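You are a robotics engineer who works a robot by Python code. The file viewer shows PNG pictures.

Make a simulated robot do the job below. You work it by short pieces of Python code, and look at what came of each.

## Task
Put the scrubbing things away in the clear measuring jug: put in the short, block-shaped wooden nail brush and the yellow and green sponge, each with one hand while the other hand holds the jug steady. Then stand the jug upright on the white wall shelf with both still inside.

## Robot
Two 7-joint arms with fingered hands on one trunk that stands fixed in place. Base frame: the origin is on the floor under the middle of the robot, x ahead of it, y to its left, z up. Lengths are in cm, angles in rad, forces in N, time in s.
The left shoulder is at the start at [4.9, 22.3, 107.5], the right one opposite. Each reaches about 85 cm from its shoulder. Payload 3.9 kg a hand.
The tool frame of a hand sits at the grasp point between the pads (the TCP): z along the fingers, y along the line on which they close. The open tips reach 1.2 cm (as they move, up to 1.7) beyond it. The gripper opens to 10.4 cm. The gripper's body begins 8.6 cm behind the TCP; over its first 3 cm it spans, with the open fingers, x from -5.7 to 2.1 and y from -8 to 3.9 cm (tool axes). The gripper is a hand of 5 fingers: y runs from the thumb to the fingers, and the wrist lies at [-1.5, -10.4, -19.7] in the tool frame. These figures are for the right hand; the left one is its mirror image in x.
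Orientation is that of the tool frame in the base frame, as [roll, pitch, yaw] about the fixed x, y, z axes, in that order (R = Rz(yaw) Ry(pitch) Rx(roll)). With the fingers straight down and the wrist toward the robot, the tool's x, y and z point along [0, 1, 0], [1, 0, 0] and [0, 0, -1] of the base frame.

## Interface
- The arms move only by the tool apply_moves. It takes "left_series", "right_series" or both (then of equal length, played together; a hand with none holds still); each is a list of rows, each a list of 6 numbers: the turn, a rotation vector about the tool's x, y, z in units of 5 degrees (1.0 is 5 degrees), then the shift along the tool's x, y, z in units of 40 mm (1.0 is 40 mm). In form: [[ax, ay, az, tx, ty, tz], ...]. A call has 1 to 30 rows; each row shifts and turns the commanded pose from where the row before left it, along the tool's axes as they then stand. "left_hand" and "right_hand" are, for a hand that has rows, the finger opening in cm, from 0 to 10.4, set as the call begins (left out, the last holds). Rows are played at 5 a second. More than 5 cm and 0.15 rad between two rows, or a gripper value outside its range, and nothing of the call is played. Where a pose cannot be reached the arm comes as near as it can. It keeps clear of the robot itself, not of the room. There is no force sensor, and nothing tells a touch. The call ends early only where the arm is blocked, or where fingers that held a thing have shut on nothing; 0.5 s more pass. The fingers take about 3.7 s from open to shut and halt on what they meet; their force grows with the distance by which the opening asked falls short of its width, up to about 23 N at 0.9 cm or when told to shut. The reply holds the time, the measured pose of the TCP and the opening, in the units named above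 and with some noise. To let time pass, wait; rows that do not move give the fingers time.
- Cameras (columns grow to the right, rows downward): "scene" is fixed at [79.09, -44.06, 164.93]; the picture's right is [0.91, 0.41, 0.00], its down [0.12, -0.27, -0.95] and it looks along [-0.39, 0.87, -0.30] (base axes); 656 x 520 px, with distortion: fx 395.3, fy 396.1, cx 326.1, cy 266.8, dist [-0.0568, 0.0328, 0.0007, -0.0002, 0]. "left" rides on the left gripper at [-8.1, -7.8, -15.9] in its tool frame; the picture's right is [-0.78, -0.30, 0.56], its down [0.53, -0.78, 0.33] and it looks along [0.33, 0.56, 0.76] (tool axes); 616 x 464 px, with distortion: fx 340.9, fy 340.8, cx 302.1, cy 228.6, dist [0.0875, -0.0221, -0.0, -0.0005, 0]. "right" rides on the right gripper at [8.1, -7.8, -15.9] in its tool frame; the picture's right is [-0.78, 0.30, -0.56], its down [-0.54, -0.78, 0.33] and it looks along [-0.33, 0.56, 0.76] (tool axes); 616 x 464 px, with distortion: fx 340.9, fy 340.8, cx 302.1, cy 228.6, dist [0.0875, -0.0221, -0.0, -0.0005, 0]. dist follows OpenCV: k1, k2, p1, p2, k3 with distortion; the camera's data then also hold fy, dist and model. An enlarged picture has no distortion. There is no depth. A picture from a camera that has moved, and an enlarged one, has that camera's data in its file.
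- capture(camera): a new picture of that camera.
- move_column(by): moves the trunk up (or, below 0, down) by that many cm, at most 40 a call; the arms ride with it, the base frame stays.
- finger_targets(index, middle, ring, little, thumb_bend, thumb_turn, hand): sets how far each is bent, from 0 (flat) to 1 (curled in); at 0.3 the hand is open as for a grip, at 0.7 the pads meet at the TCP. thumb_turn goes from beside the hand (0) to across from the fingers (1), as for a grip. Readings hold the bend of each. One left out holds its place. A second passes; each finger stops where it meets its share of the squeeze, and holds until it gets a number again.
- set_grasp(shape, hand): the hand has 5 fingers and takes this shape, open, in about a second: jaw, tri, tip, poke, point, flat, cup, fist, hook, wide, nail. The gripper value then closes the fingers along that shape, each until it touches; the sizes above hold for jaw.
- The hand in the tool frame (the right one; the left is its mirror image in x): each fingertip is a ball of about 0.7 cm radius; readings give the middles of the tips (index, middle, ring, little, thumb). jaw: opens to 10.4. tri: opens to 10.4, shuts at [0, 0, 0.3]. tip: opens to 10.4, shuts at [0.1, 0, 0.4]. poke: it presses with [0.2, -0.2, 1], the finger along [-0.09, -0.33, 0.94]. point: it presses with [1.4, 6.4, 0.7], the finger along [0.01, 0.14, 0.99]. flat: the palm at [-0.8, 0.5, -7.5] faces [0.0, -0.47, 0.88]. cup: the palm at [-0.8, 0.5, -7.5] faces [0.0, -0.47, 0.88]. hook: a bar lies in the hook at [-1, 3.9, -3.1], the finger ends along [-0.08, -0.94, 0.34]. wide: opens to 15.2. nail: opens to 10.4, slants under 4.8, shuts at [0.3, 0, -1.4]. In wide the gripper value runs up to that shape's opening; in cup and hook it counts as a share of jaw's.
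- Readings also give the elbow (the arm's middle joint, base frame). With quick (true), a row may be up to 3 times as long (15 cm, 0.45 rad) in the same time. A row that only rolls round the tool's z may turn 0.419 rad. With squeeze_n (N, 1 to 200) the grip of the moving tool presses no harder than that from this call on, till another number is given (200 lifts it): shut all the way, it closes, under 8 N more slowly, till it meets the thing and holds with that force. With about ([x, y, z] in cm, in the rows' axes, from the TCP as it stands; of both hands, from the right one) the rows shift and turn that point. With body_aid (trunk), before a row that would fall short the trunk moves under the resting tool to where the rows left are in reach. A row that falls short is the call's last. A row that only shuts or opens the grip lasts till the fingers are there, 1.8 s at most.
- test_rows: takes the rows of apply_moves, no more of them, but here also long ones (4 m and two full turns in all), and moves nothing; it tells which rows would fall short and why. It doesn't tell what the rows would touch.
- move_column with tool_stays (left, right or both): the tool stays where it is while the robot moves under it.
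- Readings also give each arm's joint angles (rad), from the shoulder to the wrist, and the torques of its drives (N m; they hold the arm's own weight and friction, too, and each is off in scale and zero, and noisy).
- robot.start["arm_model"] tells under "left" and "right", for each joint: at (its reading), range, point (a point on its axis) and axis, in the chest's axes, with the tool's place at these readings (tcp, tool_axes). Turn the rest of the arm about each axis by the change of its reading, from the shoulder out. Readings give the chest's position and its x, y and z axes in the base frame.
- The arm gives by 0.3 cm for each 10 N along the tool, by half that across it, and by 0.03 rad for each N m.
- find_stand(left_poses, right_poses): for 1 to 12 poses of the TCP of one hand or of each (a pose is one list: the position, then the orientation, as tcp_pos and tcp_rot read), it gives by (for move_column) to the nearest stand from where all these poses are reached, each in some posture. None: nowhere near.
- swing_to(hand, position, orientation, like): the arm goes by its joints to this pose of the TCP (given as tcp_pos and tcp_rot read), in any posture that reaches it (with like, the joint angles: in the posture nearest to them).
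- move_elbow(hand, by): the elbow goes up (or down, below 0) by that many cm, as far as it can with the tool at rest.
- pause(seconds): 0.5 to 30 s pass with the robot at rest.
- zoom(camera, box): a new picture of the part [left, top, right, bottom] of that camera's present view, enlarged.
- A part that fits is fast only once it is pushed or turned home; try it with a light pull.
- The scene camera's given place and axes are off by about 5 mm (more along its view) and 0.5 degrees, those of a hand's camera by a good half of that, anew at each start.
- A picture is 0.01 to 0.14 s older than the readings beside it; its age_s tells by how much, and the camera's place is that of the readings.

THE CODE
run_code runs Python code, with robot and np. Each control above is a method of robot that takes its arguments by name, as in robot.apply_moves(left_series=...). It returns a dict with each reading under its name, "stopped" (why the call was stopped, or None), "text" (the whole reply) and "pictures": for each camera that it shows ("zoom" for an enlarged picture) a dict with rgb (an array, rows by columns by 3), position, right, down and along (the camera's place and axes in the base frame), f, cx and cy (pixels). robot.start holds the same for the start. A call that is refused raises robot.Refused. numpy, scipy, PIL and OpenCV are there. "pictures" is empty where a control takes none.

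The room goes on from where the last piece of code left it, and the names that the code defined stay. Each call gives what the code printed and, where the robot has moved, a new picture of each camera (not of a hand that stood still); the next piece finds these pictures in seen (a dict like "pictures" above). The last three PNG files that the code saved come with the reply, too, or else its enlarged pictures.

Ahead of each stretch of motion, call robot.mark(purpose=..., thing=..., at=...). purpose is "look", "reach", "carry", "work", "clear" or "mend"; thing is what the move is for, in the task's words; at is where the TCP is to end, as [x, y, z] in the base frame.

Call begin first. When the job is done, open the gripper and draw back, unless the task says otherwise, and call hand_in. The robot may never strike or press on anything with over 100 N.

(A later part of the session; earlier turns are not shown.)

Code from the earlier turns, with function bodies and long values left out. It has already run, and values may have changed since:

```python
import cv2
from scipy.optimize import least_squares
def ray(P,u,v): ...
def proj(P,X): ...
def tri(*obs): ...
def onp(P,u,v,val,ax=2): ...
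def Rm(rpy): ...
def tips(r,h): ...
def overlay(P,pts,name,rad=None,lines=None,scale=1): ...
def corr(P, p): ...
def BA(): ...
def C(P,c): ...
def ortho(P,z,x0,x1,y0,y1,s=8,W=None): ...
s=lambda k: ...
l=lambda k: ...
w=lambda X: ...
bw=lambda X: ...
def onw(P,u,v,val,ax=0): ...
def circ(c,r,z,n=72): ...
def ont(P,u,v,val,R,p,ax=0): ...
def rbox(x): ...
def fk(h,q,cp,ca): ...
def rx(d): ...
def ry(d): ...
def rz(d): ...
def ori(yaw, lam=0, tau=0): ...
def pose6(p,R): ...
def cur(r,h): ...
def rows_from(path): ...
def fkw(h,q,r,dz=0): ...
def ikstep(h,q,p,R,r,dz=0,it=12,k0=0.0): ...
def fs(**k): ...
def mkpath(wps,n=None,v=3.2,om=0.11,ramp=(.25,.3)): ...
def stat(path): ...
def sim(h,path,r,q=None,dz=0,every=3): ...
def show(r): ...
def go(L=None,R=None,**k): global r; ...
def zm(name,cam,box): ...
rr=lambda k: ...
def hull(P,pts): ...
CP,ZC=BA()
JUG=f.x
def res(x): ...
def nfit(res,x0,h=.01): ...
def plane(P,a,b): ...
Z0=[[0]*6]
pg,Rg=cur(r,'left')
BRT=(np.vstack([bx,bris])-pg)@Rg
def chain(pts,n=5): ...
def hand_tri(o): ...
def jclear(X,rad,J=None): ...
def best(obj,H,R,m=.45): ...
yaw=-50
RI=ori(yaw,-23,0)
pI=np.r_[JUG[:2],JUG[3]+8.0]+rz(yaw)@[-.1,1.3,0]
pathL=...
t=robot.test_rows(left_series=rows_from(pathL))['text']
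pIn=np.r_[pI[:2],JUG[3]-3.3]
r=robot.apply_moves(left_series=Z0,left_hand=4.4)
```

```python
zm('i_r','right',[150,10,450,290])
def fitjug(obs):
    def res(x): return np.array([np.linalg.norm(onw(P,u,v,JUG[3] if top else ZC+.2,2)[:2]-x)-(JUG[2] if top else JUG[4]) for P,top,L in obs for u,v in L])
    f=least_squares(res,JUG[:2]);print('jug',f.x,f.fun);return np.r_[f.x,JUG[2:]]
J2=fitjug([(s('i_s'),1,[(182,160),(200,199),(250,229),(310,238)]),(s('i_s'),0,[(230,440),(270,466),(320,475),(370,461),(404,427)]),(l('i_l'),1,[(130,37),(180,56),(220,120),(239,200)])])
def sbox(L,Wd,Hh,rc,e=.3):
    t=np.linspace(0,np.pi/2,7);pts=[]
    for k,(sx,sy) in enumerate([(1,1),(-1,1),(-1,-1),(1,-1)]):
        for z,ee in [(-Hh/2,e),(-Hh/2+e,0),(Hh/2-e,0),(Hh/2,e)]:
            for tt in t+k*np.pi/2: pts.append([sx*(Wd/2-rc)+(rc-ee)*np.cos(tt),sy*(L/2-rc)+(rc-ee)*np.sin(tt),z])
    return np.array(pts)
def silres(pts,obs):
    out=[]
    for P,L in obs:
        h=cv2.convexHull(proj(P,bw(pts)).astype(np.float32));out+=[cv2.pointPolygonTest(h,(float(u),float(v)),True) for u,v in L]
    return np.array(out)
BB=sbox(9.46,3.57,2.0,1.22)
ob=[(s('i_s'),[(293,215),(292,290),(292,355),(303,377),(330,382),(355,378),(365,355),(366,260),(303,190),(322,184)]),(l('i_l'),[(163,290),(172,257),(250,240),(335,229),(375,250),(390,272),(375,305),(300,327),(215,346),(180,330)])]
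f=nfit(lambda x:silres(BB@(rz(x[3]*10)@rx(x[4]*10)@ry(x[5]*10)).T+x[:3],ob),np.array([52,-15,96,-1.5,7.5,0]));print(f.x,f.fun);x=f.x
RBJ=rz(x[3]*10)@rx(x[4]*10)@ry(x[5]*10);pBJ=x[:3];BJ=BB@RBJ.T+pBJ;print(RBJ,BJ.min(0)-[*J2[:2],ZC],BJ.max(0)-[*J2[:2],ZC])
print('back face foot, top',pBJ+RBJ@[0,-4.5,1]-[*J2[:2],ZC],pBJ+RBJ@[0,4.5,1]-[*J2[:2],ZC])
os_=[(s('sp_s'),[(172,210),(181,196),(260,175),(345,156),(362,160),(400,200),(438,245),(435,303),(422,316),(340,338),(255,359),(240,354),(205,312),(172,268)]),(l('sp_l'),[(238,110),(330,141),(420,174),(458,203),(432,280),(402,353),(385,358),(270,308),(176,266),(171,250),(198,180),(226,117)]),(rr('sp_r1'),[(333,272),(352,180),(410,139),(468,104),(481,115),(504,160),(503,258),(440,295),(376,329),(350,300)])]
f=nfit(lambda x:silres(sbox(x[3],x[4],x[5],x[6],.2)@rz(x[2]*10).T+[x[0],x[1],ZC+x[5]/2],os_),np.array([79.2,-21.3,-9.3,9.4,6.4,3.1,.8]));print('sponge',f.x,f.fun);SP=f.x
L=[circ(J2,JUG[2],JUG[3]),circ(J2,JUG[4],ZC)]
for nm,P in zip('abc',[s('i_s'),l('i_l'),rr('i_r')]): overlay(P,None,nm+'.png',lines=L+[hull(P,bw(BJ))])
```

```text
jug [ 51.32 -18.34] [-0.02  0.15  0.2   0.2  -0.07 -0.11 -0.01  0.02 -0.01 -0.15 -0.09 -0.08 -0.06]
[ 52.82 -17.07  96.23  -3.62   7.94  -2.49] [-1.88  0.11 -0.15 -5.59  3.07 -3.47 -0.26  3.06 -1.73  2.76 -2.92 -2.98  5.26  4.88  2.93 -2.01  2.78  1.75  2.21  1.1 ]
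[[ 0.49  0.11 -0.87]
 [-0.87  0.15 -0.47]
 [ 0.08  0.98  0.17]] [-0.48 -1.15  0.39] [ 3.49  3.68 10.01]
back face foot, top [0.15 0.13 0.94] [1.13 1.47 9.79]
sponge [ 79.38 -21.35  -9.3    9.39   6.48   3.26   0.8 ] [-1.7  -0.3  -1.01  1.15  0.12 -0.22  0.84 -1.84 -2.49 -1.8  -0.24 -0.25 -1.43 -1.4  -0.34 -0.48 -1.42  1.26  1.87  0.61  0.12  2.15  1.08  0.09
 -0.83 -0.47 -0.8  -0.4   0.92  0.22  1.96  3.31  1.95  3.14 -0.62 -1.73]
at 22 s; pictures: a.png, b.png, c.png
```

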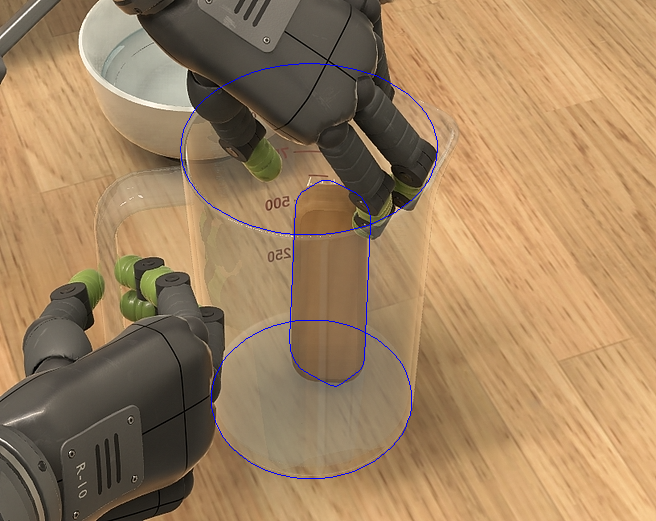

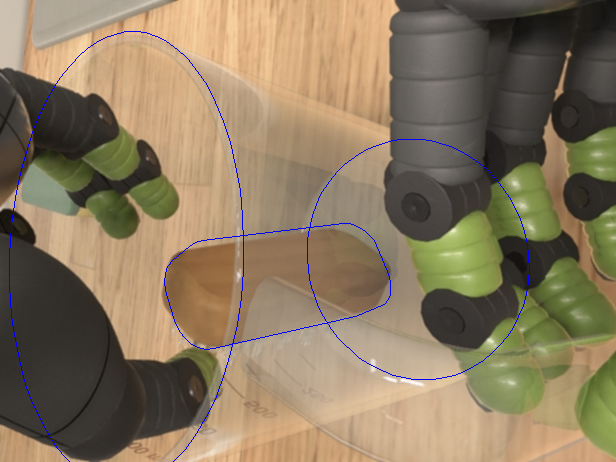

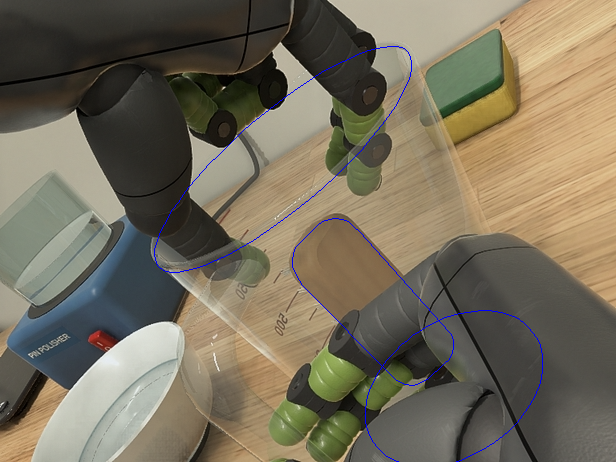

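```python
p,R=cur(r,'left')
r=go(mkpath([(p,R),(p+[-.1,.15,6.5],RI)],n=5,ramp=(.4,.3)))
RS=ori(-93,-35,0);sd=rz(-3)@[1,0,0];pS=np.array([SP[0],SP[1],93.15])-2.5*sd
p,R=cur(r,'left')
pathL=mkpath([(p,R),(np.array([64,-18.5,110.5]),ori(-72,-28,0)),(pS+[-.6,.2,8.5],ori(-91,-34,0)),(pS+[0,0,3.5],RS),(pS,RS)],n=20,ramp=(.25,.45))
def jout(X,J=None):
    J=J2 if J is None else J
    d=X[:2]-J[:2];rho=np.linalg.norm(d);ang=np.degrees(np.arctan2(d[1],d[0]))+7
    return np.hypot(max(0,rho-J[2]-1.5*max(0,1-abs(ang)/35)),max(0,X[2]-J[3]))
pr,Rr=cur(r,'right');rc=pr+Rr@[8.1,-8.4,-17]
print(stat(pathL));o=sim('left',pathL,r,every=5)
print([round(jout(p+R@[-8.1,-8.4,-17]),1) for p,R in pathL]);print([round(jout(p),1) for p,R in pathL]);print(np.array([p for p,R in pathL[-8:]]))
print(robot.test_rows(left_series=rows_from(pathL))['text'])
zm('j_l','left',[260,150,580,400]);zm('j_s','scene',[270,385,400,490]);zm('j_r','right',[150,10,450,290])
```

```text
stopped None t 23.8 chest [1.15, 0.1, 107.88] [0.9903, -0.0001, -0.1389] [-19.6, 19.5]
left tcp [ 52.56 -17.09 109.09] elb [ 49.57  14.61 119.11] open 4.4 q [2.229, 0.838, -1.527, 1.936, 1.3, -1.759, 0.768] 
  tq [11.53, -2.03, 6.6, -1.87, -0.78, 0.26, -0.11] bend [0.53, 0.53, 0.95, 0.96, 0.53, 1.0] 
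  tips [[-0.93, 2.9, 0.4], [0.82, 2.88, 0.38], [2.51, -0.7, -5.46], [3.72, -0.81, -6.2], [-0.06, -3.03, 0.28]]
  err [ 0.27 -0.02  0.09] [0.05 0.15 0.18]
right tcp [ 41.87 -16.95  99.52] elb [  1.21 -47.97  99.18] open 0.58 q [1.426, 0.396, -1.333, 1.782, -1.419, 0.44, -2.143] 
  tq [14.75, -0.02, 7.06, 1.46, 0.22, -0.87, -0.08] bend [0.69, 0.68, 0.69, 0.7, 0.69, 1.0] 
  tips [[0.55, 0.91, 0.4], [-1.08, 1.12, 0.25], [-2.77, 0.91, 0.01], [-4.37, 0.7, -1.17], [-0.01, -0.98, 0.31]]
  err [0.02 0.2  0.02] [-0.12  0.01  0.28]
(20, np.float64(2.96), np.float64(0.093))
0 tcp [ 52.56 -17.09 109.09] elb [ 49.9   14.37 119.  ] wr [ 41.04 -13.22 127.86] q [ 2.23  0.84 -1.53  1.93  1.3  -1.75  0.76] 0.0
5 tcp [ 59.21 -17.83 110.5 ] elb [ 50.22  16.25 117.58] wr [ 47.99 -11.77 128.88] q [ 2.19  0.91 -1.52  1.76  1.28 -1.55  0.34] 0.0
10 tcp [ 72.52 -20.13 106.86] elb [ 51.25  15.59 113.99] wr [ 62.55 -10.52 124.42] q [ 2.02  0.92 -1.5   1.34  1.4  -1.14 -0.43] 0.0
15 tcp [ 76.88 -21.21  96.95] elb [ 51.88  15.41 109.51] wr [ 67.34 -10.27 113.96] q [ 1.8   0.93 -1.51  1.24  1.46 -0.87 -0.7 ] 0.0
20 tcp [ 76.88 -21.22  93.15] elb [ 51.91  15.73 108.12] wr [ 67.35 -10.27 110.16] q [ 1.74  0.95 -1.53  1.26  1.43 -0.79 -0.68] 0.0
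[np.float64(18.3), np.float64(18.2), np.float64(18.0), np.float64(17.7), np.float64(17.3), np.float64(16.9), np.float64(16.4), np.float64(15.8), np.float64(14.8), np.float64(13.3), np.float64(11.4), np.float64(9.6), np.float64(8.0), np.float64(6.7), np.float64(5.9), np.float64(5.6), np.float64(5.6), np.float64(5.6), np.float64(5.6), np.float64(5.6), np.float64(5.6)]
[np.float64(3.4), np.float64(3.5), np.float64(3.7), np.float64(4.0), np.float64(4.4), np.float64(4.9), np.float64(6.1), np.float64(7.8), np.float64(9.8), np.float64(11.9), np.float64(14.0), np.float64(15.9), np.float64(17.3), np.float64(18.0), np.float64(18.2), np.float64(18.3), np.float64(18.3), np.float64(18.3), np.float64(18.3), np.float64(18.3), np.float64(18.3)]
[[ 76.55 -21.09 100.59]
 [ 76.81 -21.18  98.63]
 [ 76.88 -21.21  96.95]
 [ 76.89 -21.22  95.57]
 [ 76.89 -21.22  94.51]
 [ 76.88 -21.22  93.75]
 [ 76.88 -21.22  93.3 ]
 [ 76.88 -21.22  93.15]]
every row is in reach
left fingertips at the last pose, as now bent (base frame): [[70.8, 36.6, 92.1], [71.9, 37.6, 93.1], [67.9, 38.9, 98.8], [68.2, 39.4, 100.1], [67.3, 41.4, 92.7]]
at 24 s; pictures: scene, left, 084_zoom.png, 085_zoom.png, 086_zoom.png
```

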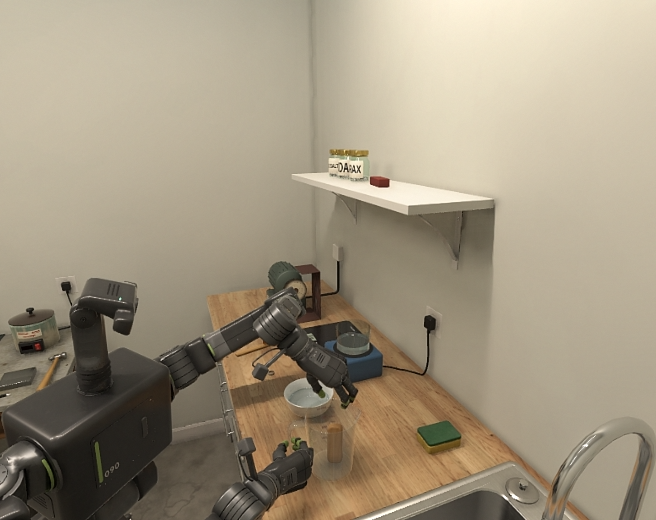

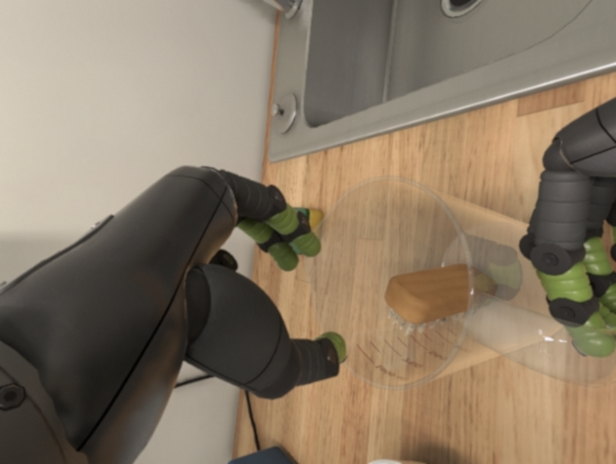

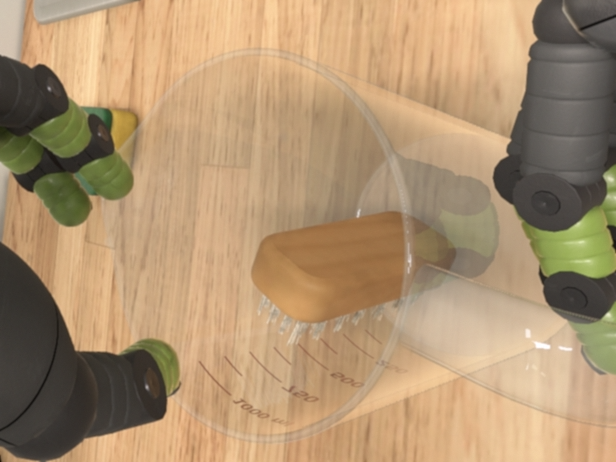

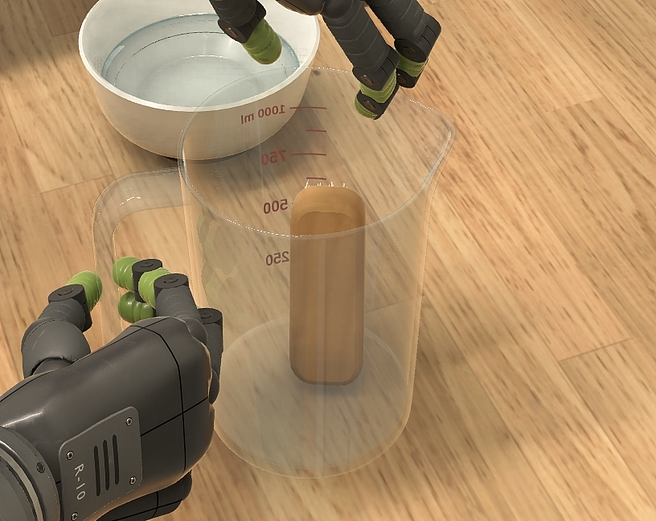

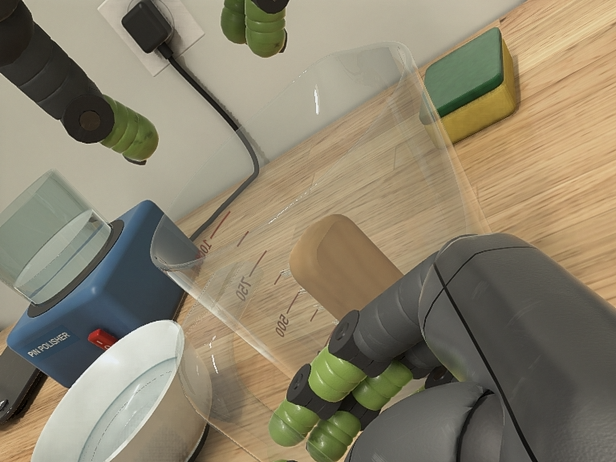

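```python
robot.mark(purpose='reach',thing='yellow and green sponge',at=[float(v) for v in bw(pS)])
r=go(pathL,left_hand=8.6)
SPW=sbox(SP[3],SP[4],SP[5],SP[6],.2)@rz(SP[2]*10).T+[SP[0],SP[1],ZC+SP[5]/2]
zm('t_s','scene',[370,360,500,464]);zm('t_l','left',[150,170,430,410])
overlay(l('t_l'),None,'a.png',lines=[hull(l('t_l'),bw(SPW))]);overlay(s('t_s'),tips(r,'left'),'b.png',rad=.7)
obj=[(s('j_s'),1,[(178,160),(196,199),(250,230),(310,237),(360,227),(192,112),(318,68)]),(s('j_s'),0,[(230,443),(270,469),(320,477),(370,462),(402,428)]),(l('j_l'),1,[(260,48),(330,72),(388,145),(413,240),(400,330),(350,408),(270,442),(200,425),(200,64)])]
def res(x): return np.array([np.linalg.norm(onw(P,u,v,x[3] if top else ZC+.2,2)[:2]-x[:2])-(x[2] if top else x[4]) for P,top,L in obj for u,v in L])
f=least_squares(res,J2);print(f.x,f.fun);J2=f.x
ob=[(s('j_s'),[(291,215),(290,290),(290,355),(301,379),(330,385),(353,381),(363,355),(365,260),(300,191),(330,186),(357,194)]),(l('j_l'),[(251,272),(262,240),(275,233),(330,222),(395,212),(440,233),(455,255),(440,280),(360,309),(310,323),(285,315),(262,292)]),(rr('j_r'),[(289,260),(300,238),(326,217),(345,218),(380,251),(315,297)])]
for y0 in (-2,0,2):
    f=nfit(lambda x:silres(BB@(rz(x[3]*10)@rx(x[4]*10)@rz(x[5]*10)).T+x[:3],ob),np.array([52.5,-17,96,y0,8.5,0]));x=f.x;print(x,np.sqrt(np.mean(f.fun**2)))
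RBJ=rz(x[3]*10)@rx(x[4]*10)@rz(x[5]*10);pBJ=x[:3];BJ=BB@RBJ.T+pBJ;print(RBJ,BJ.min(0)-[*J2[:2],ZC],BJ.max(0)-[*J2[:2],ZC])
print('back face foot, top',pBJ+RBJ@[0,-4.5,1]-[*J2[:2],ZC],pBJ+RBJ@[0,4.5,1]-[*J2[:2],ZC])
overlay(l('j_l'),None,'c.png',lines=[hull(l('j_l'),bw(BJ)),circ(J2,J2[2],J2[3]),circ(J2,J2[4],ZC)])
```

```text
stopped None t 28.2 chest [1.23, 0.11, 107.94] [0.9904, -0.0002, -0.1381] [-19.6, 19.5]
left tcp [ 76.73 -21.03  92.81] elb [ 51.75  16.01 108.01] open 8.73 q [1.728, 0.956, -1.517, 1.286, 1.414, -0.798, -0.667] 
  tq [14.82, 0.14, 7.87, 0.89, -0.03, 0.95, -0.04] bend [0.37, 0.37, 0.95, 0.96, 0.36, 0.98] 
  tips [[-0.82, 5.04, 0.42], [0.91, 4.96, 0.34], [2.51, -0.7, -5.46], [3.72, -0.81, -6.2], [-0.05, -5.03, 0.31]]
  err [-0.15  0.19 -0.34] [0.04 0.22 0.05]
right tcp [ 41.86 -16.95  99.52] elb [  1.19 -47.95  99.28] open 0.58 q [1.422, 0.398, -1.333, 1.784, -1.417, 0.44, -2.147] 
  tq [14.22, -0.45, 7.43, 1.32, 0.14, -0.86, -0.09] bend [0.69, 0.68, 0.69, 0.7, 0.69, 1.0] 
  tips [[0.55, 0.91, 0.4], [-1.08, 1.12, 0.25], [-2.77, 0.91, 0.01], [-4.37, 0.7, -1.17], [-0.01, -0.98, 0.31]]
  err [0.01 0.2  0.02] [-0.13 -0.02  0.4 ]
[ 51.16 -18.37   5.9  105.59   4.86] [ 0.04  0.12  0.07 -0.01 -0.12  0.07 -0.07 -0.11 -0.07  0.05  0.09  0.03 -0.   -0.01 -0.04  0.   -0.02 -0.05 -0.05  0.07 -0.02]
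[ 52.6  -17.31  96.4   -2.63   7.95   0.08] 1.1568698620994533
[ 52.6  -17.31  96.41  -2.52   7.93   0.06] 1.1424941366569992
[ 52.6  -17.31  96.41  -2.52   7.93   0.06] 1.142495204019133
[[ 0.91  0.07 -0.42]
 [-0.42  0.17 -0.89]
 [ 0.01  0.98  0.19]] [-0.72 -1.09  0.59] [ 3.59  3.21 10.16]
back face foot, top [ 0.7  -0.61  1.14] [1.33 0.95 9.98]
at 28 s; pictures: scene, left, a.png, b.png, c.png
```

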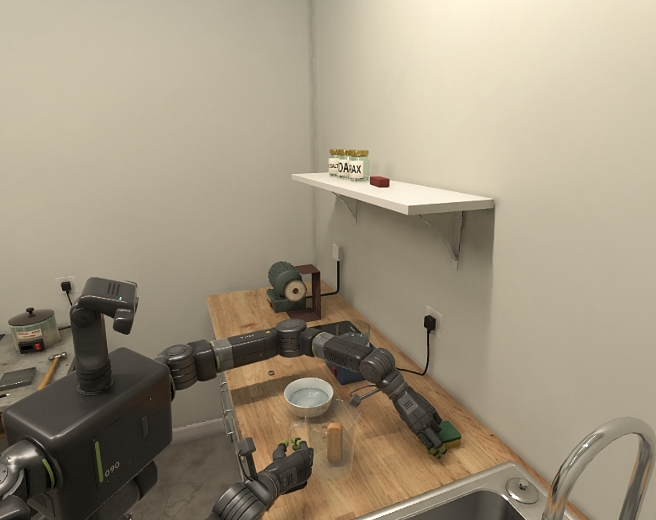

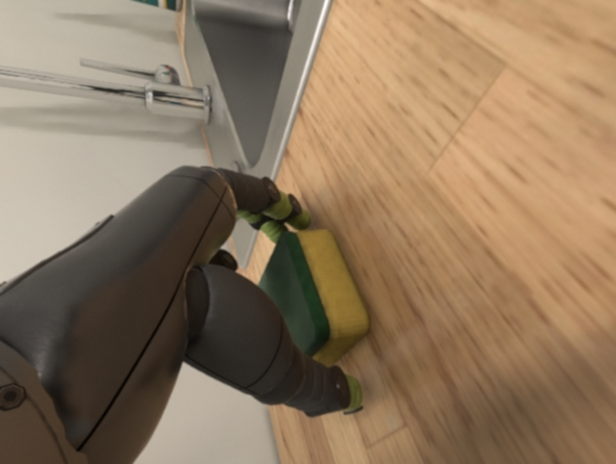

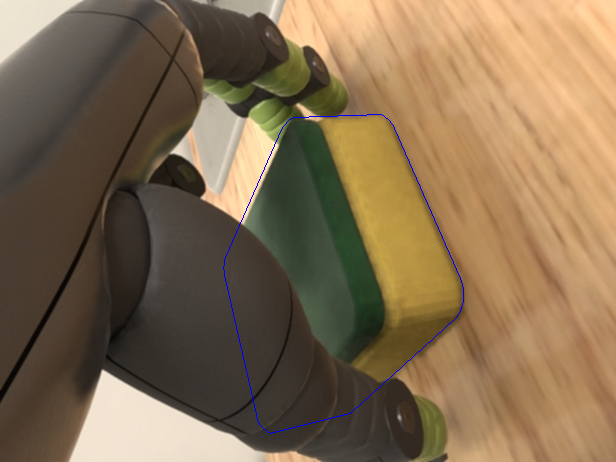

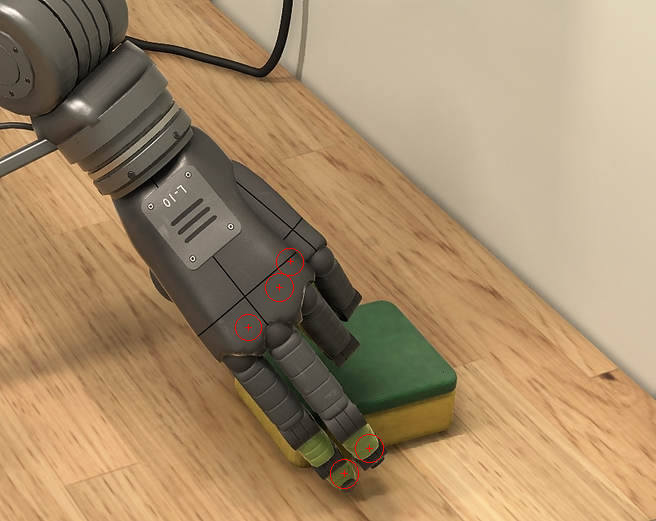

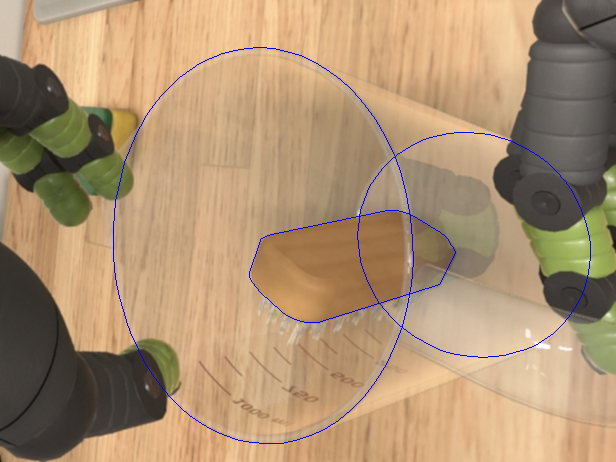

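```python
r=robot.apply_moves(left_series=Z0,left_hand=4.0,squeeze_n=8);show(r)
zm('t_l','left',[150,170,430,410]);overlay(l('t_l'),None,'a.png',lines=[hull(l('t_l'),bw(SPW))])
pg,Rg=cur(r,'left');SPT=(SPW-pg)@Rg
JUG=J2
H=hand_tri(7.2)
for lam in (35,45,50,55):
    R=ori(-25,lam,0);xd=rz(-25)@[0,1,0]
    for off in (-1.5,-2.0,-2.5):
        row=[]
        for d in (-1.5,-1,-.5,0,.5,1):
            p=np.r_[JUG[:2],JUG[3]-d]+xd*off;X=SPT@R.T+p
            row.append(round(jclear(H[:,:3]@R.T+p,H[:,3]),2))
        print(lam,off,'hand',np.array(row),'sponge wall',round(jclear(X,0),2),'extent',((X-np.r_[JUG[:2],0])@xd).min().round(2),((X-np.r_[JUG[:2],0])@xd).max().round(2),'low',(X[:,2].min()-p[2]).round(2))
```

```text
stopped None t 30.0 chest [1.25, 0.1, 107.93] [0.9904, -0.0002, -0.1383] [-19.6, 19.5]
left tcp [ 76.73 -21.04  92.83] elb [ 51.75  16.01 108.01] open 4.18 q [1.73, 0.956, -1.517, 1.286, 1.415, -0.798, -0.667] 
  tq [15.23, 0.53, 7.79, 0.71, 0.04, 0.81, -0.05] bend [0.57, 0.56, 0.99, 1.0, 0.51, 1.0] 
  tips [[-0.88, 2.39, 0.28], [0.79, 2.53, 0.28], [2.54, -0.69, -6.13], [3.58, -0.65, -6.66], [0.02, -3.1, 0.31]]
  err [-0.15  0.17 -0.32] [0.04 0.22 0.05]
right tcp [ 41.87 -16.96  99.47] elb [  1.19 -47.95  99.28] open 0.54 q [1.422, 0.398, -1.333, 1.784, -1.419, 0.44, -2.145] 
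  tq [15.3, 0.0, 7.73, 1.5, 0.19, -1.11, -0.01] bend [0.68, 0.68, 0.7, 0.7, 0.69, 1.0] 
  tips [[0.78, 0.99, 0.4], [-1.08, 1.12, 0.25], [-2.86, 0.91, -0.01], [-4.37, 0.7, -1.17], [-0.01, -0.98, 0.31]]
  err [ 0.02  0.19 -0.03] [-0.04  0.14  0.38]
35 -1.5 hand [ 0.68  0.4   0.16 -0.08 -0.17 -0.26] sponge wall 0.8 extent -3.82 2.34 low -7.45
35 -2.0 hand [ 0.56  0.25 -0.03 -0.26 -0.34 -0.39] sponge wall 0.41 extent -4.32 1.84 low -7.45
35 -2.5 hand [ 0.4   0.1  -0.25 -0.49 -0.64 -0.67] sponge wall 0.01 extent -4.82 1.34 low -7.45
45 -1.5 hand [ 0.61  0.35  0.06 -0.18 -0.4  -0.9 ] sponge wall 0.94 extent -3.6 1.21 low -7.52
45 -2.0 hand [ 0.47  0.26 -0.03 -0.19 -0.34 -0.7 ] sponge wall 0.56 extent -4.1 0.71 low -7.52
45 -2.5 hand [ 0.3   0.12 -0.25 -0.34 -0.59 -0.63] sponge wall 0.16 extent -4.6 0.21 low -7.52
50 -1.5 hand [ 0.58  0.16 -0.23 -0.52 -1.26 -2.13] sponge wall 0.9 extent -3.46 0.61 low -7.47
50 -2.0 hand [ 0.44  0.23 -0.04 -0.48 -0.78 -1.65] sponge wall 0.59 extent -3.96 0.11 low -7.47
50 -2.5 hand [ 0.26  0.08 -0.24 -0.35 -0.58 -1.17] sponge wall 0.23 extent -4.46 -0.39 low -7.47
55 -1.5 hand [ 0.12 -0.25 -0.66 -1.28 -2.19 -3.1 ] sponge wall 0.55 extent -3.31 -0.01 low -7.36
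55 -2.0 hand [ 0.36 -0.14 -0.61 -0.8  -1.71 -2.62] sponge wall 0.18 extent -3.81 -0.51 low -7.36
55 -2.5 hand [ 0.21  0.04 -0.28 -0.78 -1.24 -2.14] sponge wall -0.21 extent -4.31 -1.01 low -7.36
at 30 s; pictures: scene, left, a.png
```

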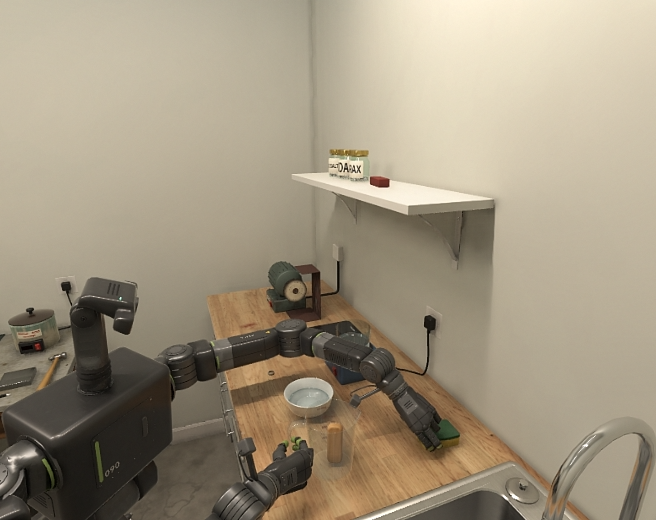

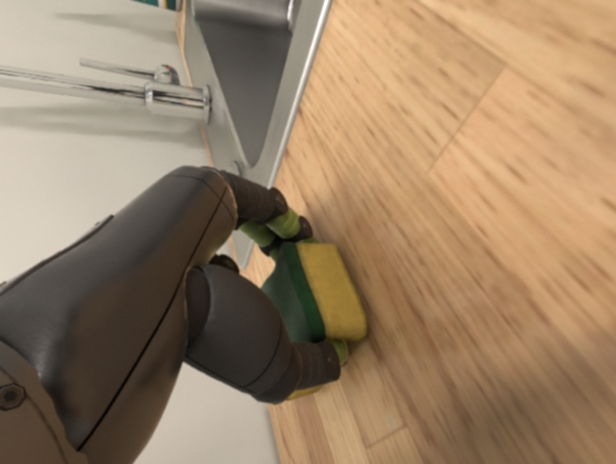

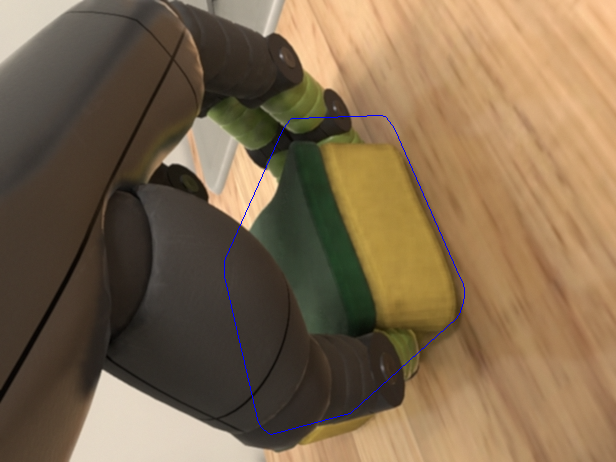

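```python
zm('u_s','scene',[390,395,495,480]);zm('u_r','right',[340,5,480,110])
overlay(s('u_s'),None,'a.png',lines=[hull(s('u_s'),bw(SPW))]);overlay(rr('u_r'),None,'b.png',lines=[hull(rr('u_r'),bw(SPW))])
```

```text
at 30 s; pictures: a.png, b.png
```

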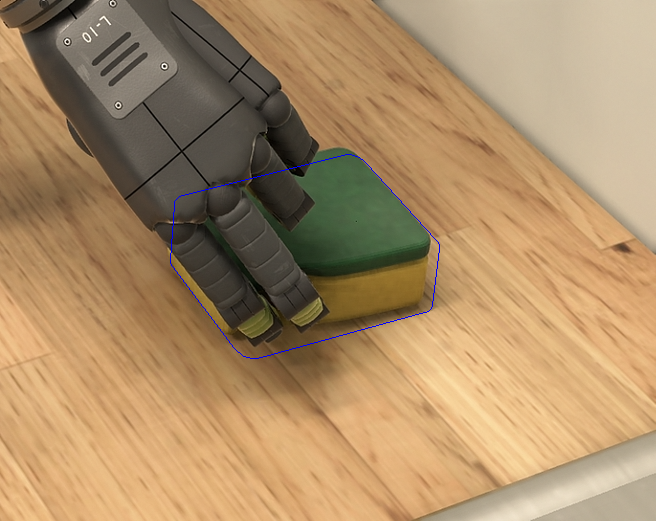

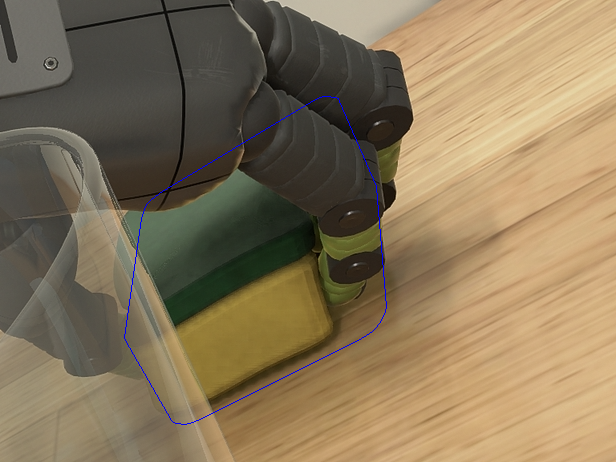

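```python
SPT=(SPW+[0,.65,0]-pg)@Rg
RI=ori(-25,48,0);xd=rz(-25)@[0,1,0];yd=rz(-25)@[1,0,0]
pIn=np.r_[JUG[:2],JUG[3]+0.8]-1.85*xd+0.05*yd;pI=pIn+[0,0,8.5]
pathL=mkpath([(pg,Rg),(pg+[-.3,0,5],Rg),(np.array([72,-21,110.]),ori(-72,-8,0)),(np.array([61,-20.5,116.5]),ori(-45,24,0)),(pI,RI)],n=23,ramp=(.25,.25))
print(stat(pathL));o=sim('left',pathL+[(pIn,RI)],r,every=4)
print(np.array([min(jout(X) for X in SPT@R.T+p) for p,R in pathL]));print(np.array([jout(p+R@[-8.1,-8.4,-17]) for p,R in pathL]))
t=robot.test_rows(left_series=rows_from(pathL+[(pIn,RI)]))['text'];print(t)
ok=t.startswith('every row') and min(min(jout(X) for X in SPT@R.T+p) for p,R in pathL)>1.4 and min(P[3][2] for q,P in o)>104 and stat(pathL)[2]<.148
if ok:
    robot.mark(purpose='carry',thing='yellow and green sponge',at=[float(v) for v in bw(pIn)])
    r=go(pathL)
    zm('i_s','scene',[240,340,420,490]);zm('i_l','left',[60,170,420,440]);zm('i_r','right',[60,0,420,280])
    L=[circ(JUG,JUG[2],JUG[3])];p,R=cur(r,'left');B=bw(SPT@R.T+p)
    for nm,P in zip('abc',[s('i_s'),l('i_l'),rr('i_r')]): overlay(P,None,nm+'.png',lines=L+[hull(P,B)])
```

```text
(23, np.float64(2.74), np.float64(0.152))
0 tcp [ 76.73 -21.04  92.83] elb [ 51.95  15.96 107.85] wr [ 67.26 -10.11 109.89] q [ 1.73  0.95 -1.52  1.28  1.42 -0.79 -0.67] 0.0
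4 tcp [ 76.46 -21.04  97.6 ] elb [ 51.91  15.7  109.6 ] wr [ 66.97 -10.1  114.65] q [ 1.81  0.94 -1.49  1.27  1.45 -0.89 -0.69] 0.0
8 tcp [ 73.68 -21.04 107.4 ] elb [ 51.29  11.45 114.89] wr [ 67.39 -11.41 126.58] q [ 2.01  0.79 -1.45  1.02  1.57 -1.26 -0.45] 0.0
12 tcp [ 67.87 -20.83 114.  ] elb [ 50.34  10.61 118.07] wr [ 66.1  -10.13 133.56] q [ 2.13  0.74 -1.41  0.93  1.69 -1.48  0.03] 0.0
16 tcp [ 59.95 -20.45 116.54] elb [ 50.49  17.52 116.33] wr [ 59.16  -5.89 133.5 ] q [ 2.14  0.96 -1.36  1.39  1.73 -1.39  0.7 ] 0.0
20 tcp [ 52.27 -20.14 115.36] elb [ 49.35  24.17 113.39] wr [ 50.    -2.13 128.43] q [ 2.11  1.18 -1.35  1.9   1.6  -1.16  1.37] 0.0
24 tcp [ 50.42 -20.06 106.39] elb [ 48.23  27.64 110.06] wr [ 47.58  -1.46 118.47] q [ 1.95  1.32 -1.44  2.16  1.36 -0.93  1.62] 0.0
[16.59 16.58 16.54 16.46 16.32 15.89 15.04 13.84 12.46 11.31 10.51 10.08  9.91  9.6   7.51  5.59  4.05  3.45  3.01  2.59  2.25  2.02  1.88  1.84]
[ 5.78  5.77  5.74  5.69  5.72  6.66  9.06 12.36 15.84 19.16 22.06 24.48 26.42 27.92 28.98 29.6  29.75 29.46 28.85 28.2  27.66 27.28 27.07 27.  ]
every row is in reach
left fingertips at the last pose, as now bent (base frame): [[52.4, 21.2, 106.8], [52.1, 22.3, 105.6], [47.1, 26.8, 108.6], [46.7, 27.8, 108.1], [47.0, 19.9, 106.2]]
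at 30 s; pictures: scene
```

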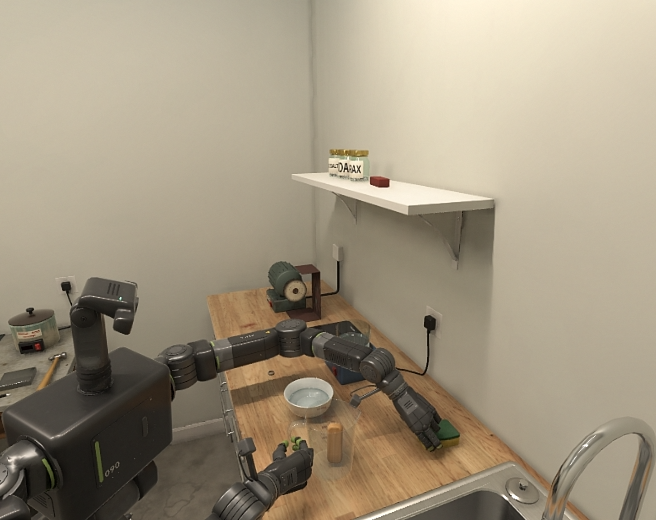

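```python
pathL=mkpath([(pg,Rg),(pg+[-.3,0,5],Rg),(np.array([72,-21,110.]),ori(-72,-8,0)),(np.array([61,-20.5,116.5]),ori(-45,24,0)),(pI,RI)],n=26,ramp=(.25,.25));print(stat(pathL))
robot.mark(purpose='carry',thing='yellow and green sponge',at=[float(v) for v in bw(pIn)])
r=go(pathL)
zm('i_s','scene',[240,340,420,490]);zm('i_l','left',[60,170,420,440]);zm('i_r','right',[60,0,420,280])
L=[circ(JUG,JUG[2],JUG[3])];p,R=cur(r,'left');B=bw(SPT@R.T+p)
for nm,P in zip('abc',[s('i_s'),l('i_l'),rr('i_r')]): overlay(P,None,nm+'.png',lines=L+[hull(P,B)])
```

```text
(26, np.float64(2.47), np.float64(0.135))
stopped None t 35.6 chest [1.21, 0.11, 107.9] [0.9903, -0.0002, -0.1387] [-19.6, 19.5]
left tcp [ 50.45 -20.2  114.82] elb [ 48.92  25.34 113.06] open 4.06 q [2.128, 1.216, -1.374, 2.016, 1.541, -1.117, 1.552] 
  tq [8.95, -3.05, 7.03, -1.89, -0.34, 0.79, -0.15] bend [0.57, 0.56, 0.97, 0.98, 0.5, 1.0] 
  tips [[-0.85, 2.26, 0.39], [0.86, 2.53, 0.56], [2.45, -0.67, -5.95], [3.74, -0.82, -6.47], [0.02, -3.49, 0.35]]
  err [ 0.03 -0.14 -0.07] [-0.04 -0.05 -0.18]
right tcp [ 41.85 -16.93  99.5 ] elb [  1.29 -48.05  99.2 ] open 0.47 q [1.424, 0.398, -1.332, 1.782, -1.415, 0.442, -2.147] 
  tq [15.68, -0.66, 7.51, 1.33, 0.21, -1.05, -0.01] bend [0.69, 0.68, 0.7, 0.7, 0.7, 1.0] 
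  tips [[0.58, 0.92, 0.34], [-1.08, 1.12, 0.25], [-2.86, 0.91, -0.01], [-4.37, 0.7, -1.17], [-0.01, -0.98, 0.31]]
  err [ 0.    0.22 -0.  ] [ 0.05 -0.02  0.45]
at 36 s; pictures: scene, left, a.png, b.png, c.png
```

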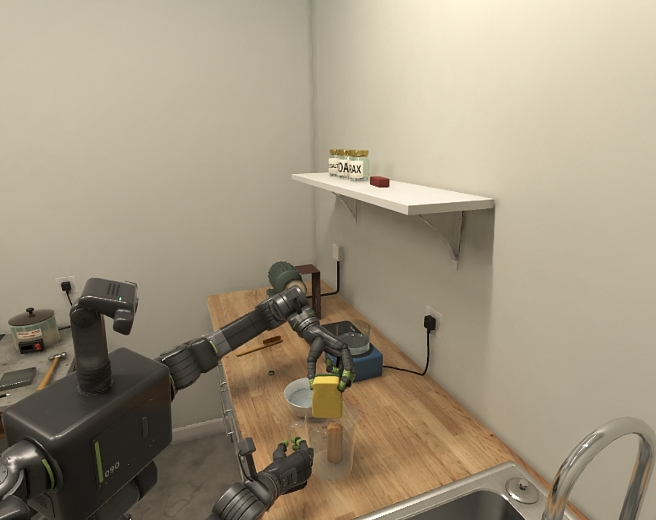

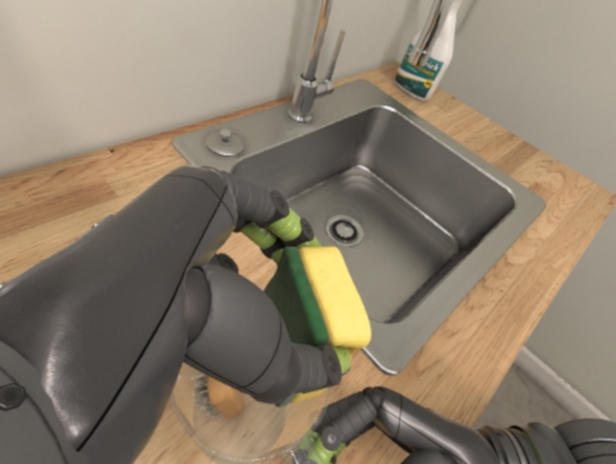

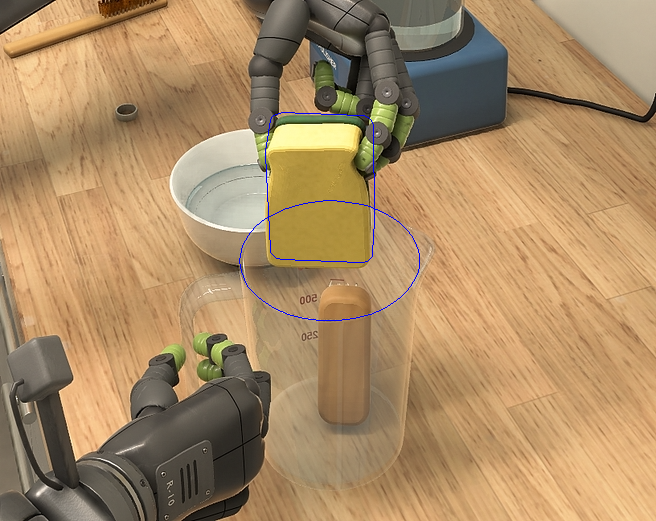

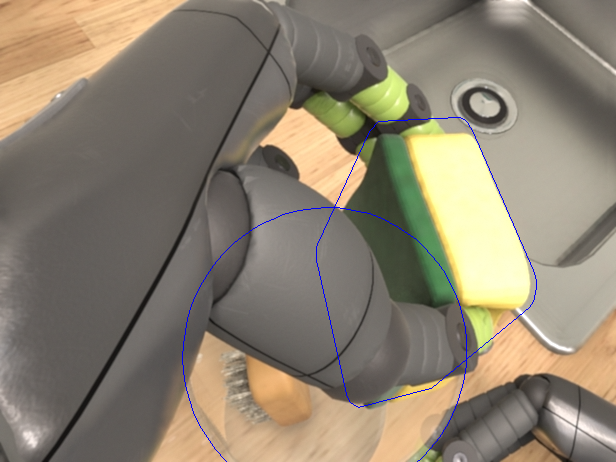

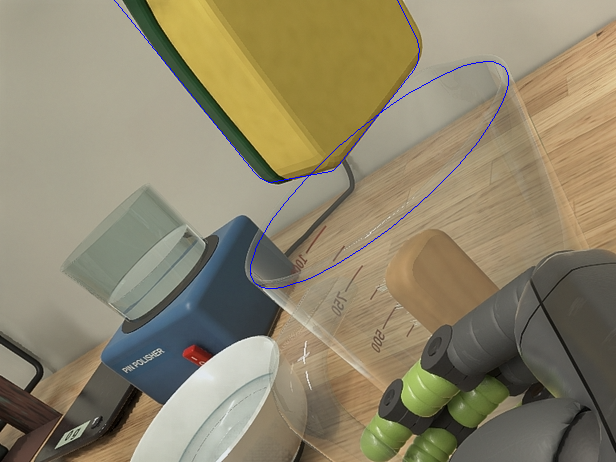

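```python
RI=ori(-25,49,0);pIn=np.r_[JUG[:2],JUG[3]+0.75]-1.8*xd+0.25*yd
r=go(mkpath([cur(r,'left'),(pIn,RI)],n=7,ramp=(.3,.5)))
zm('i_s','scene',[250,360,410,490]);zm('i_r','right',[100,0,430,300])
```

```text
stopped None t 37.4 chest [1.21, 0.11, 107.9] [0.9903, -0.0002, -0.1387] [-19.6, 19.5]
left tcp [ 50.57 -20.02 106.24] elb [ 48.    27.82 109.89] open 4.06 q [1.941, 1.328, -1.435, 2.162, 1.358, -0.923, 1.621] 
  tq [8.92, -1.14, 7.55, -1.16, -0.3, 0.63, -0.15] bend [0.57, 0.56, 0.97, 0.98, 0.5, 1.0] 
  tips [[-0.85, 2.26, 0.39], [0.86, 2.53, 0.56], [2.45, -0.67, -5.95], [3.58, -0.89, -6.52], [0.02, -3.49, 0.35]]
  err [-0.06  0.08 -0.1 ] [ 0.31 -0.17  0.07]
right tcp [ 41.85 -16.95  99.5 ] elb [  1.29 -48.05  99.2 ] open 0.47 q [1.424, 0.398, -1.332, 1.782, -1.415, 0.442, -2.147] 
  tq [15.61, -0.16, 7.92, 1.56, 0.23, -1.1, -0.02] bend [0.69, 0.68, 0.7, 0.7, 0.7, 1.0] 
  tips [[0.58, 0.92, 0.34], [-1.08, 1.12, 0.25], [-2.86, 0.91, -0.01], [-4.37, 0.7, -1.17], [-0.01, -0.98, 0.31]]
  err [ 0.   0.2 -0. ] [ 0.05 -0.04  0.34]
at 37 s; pictures: scene, left, 105_zoom.png, 106_zoom.png
```

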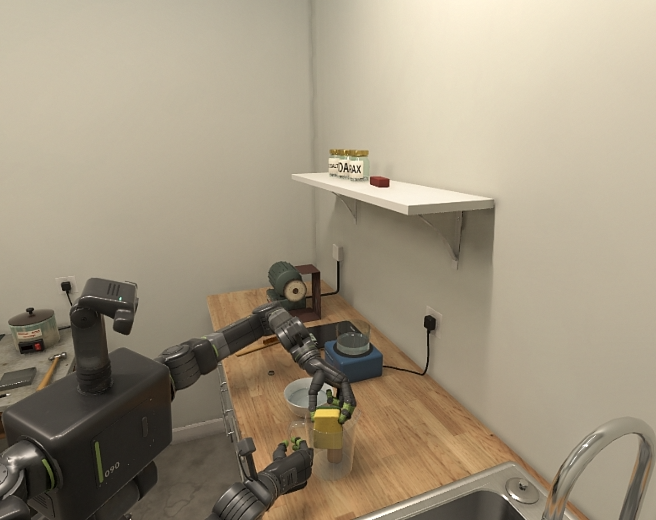

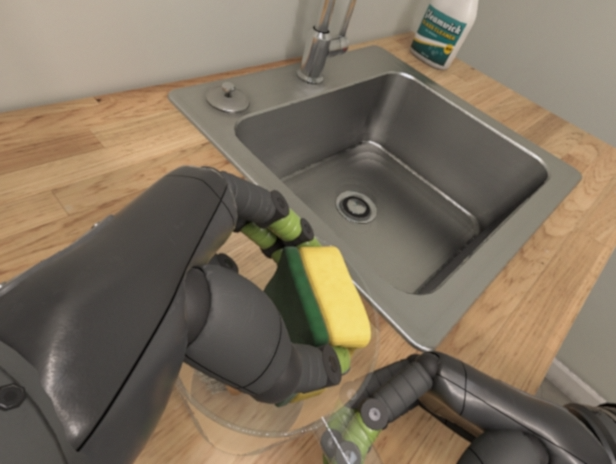

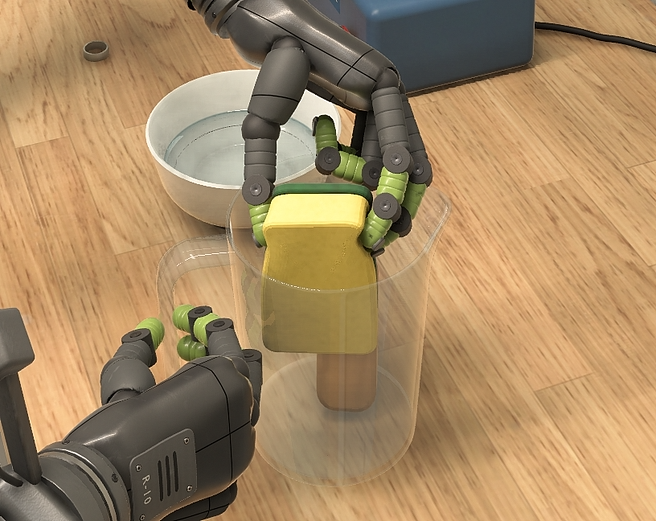

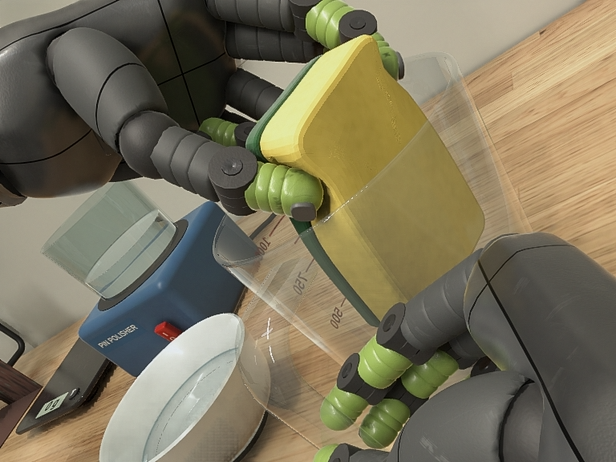

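```python
robot.mark(purpose='clear',thing='yellow and green sponge',at=[float(v) for v in bw(pIn+[0,0,5])])
r=robot.apply_moves(left_series=Z0,left_hand=7.2);show(r)
zm('k_s','scene',[260,375,400,490]);zm('k_r','right',[150,10,450,290]);zm('k_l','left',[140,230,450,464])
```

```text
stopped None t 38.5 chest [1.19, 0.1, 107.9] [0.9904, -0.0002, -0.1385] [-19.6, 19.5]
left tcp [ 50.48 -19.94 106.45] elb [ 48.    27.82 109.89] open 7.1 q [1.943, 1.326, -1.435, 2.162, 1.356, -0.925, 1.621] 
  tq [8.7, -1.93, 6.92, -1.27, -0.47, 0.52, -0.15] bend [0.42, 0.42, 0.95, 0.96, 0.43, 0.99] 
  tips [[-0.94, 4.32, 0.42], [0.74, 4.28, 0.42], [2.55, -0.73, -5.5], [3.68, -0.83, -6.1], [0.02, -4.35, 0.4]]
  err [-0.15  0.16  0.11] [ 0.31 -0.17  0.18]
right tcp [ 41.87 -16.93  99.51] elb [  1.47 -48.17  99.2 ] open 0.47 q [1.424, 0.398, -1.332, 1.782, -1.415, 0.442, -2.147] 
  tq [15.44, -0.77, 7.42, 1.34, 0.16, -0.91, -0.11] bend [0.69, 0.68, 0.7, 0.7, 0.7, 1.0] 
  tips [[0.58, 0.92, 0.34], [-1.08, 1.12, 0.25], [-2.86, 0.91, -0.01], [-4.37, 0.7, -1.17], [0.08, -1.01, 0.28]]
  err [0.02 0.22 0.01] [ 0.05 -0.04  0.34]
at 39 s; pictures: scene, left, 109_zoom.png, 110_zoom.png, 111_zoom.png
```

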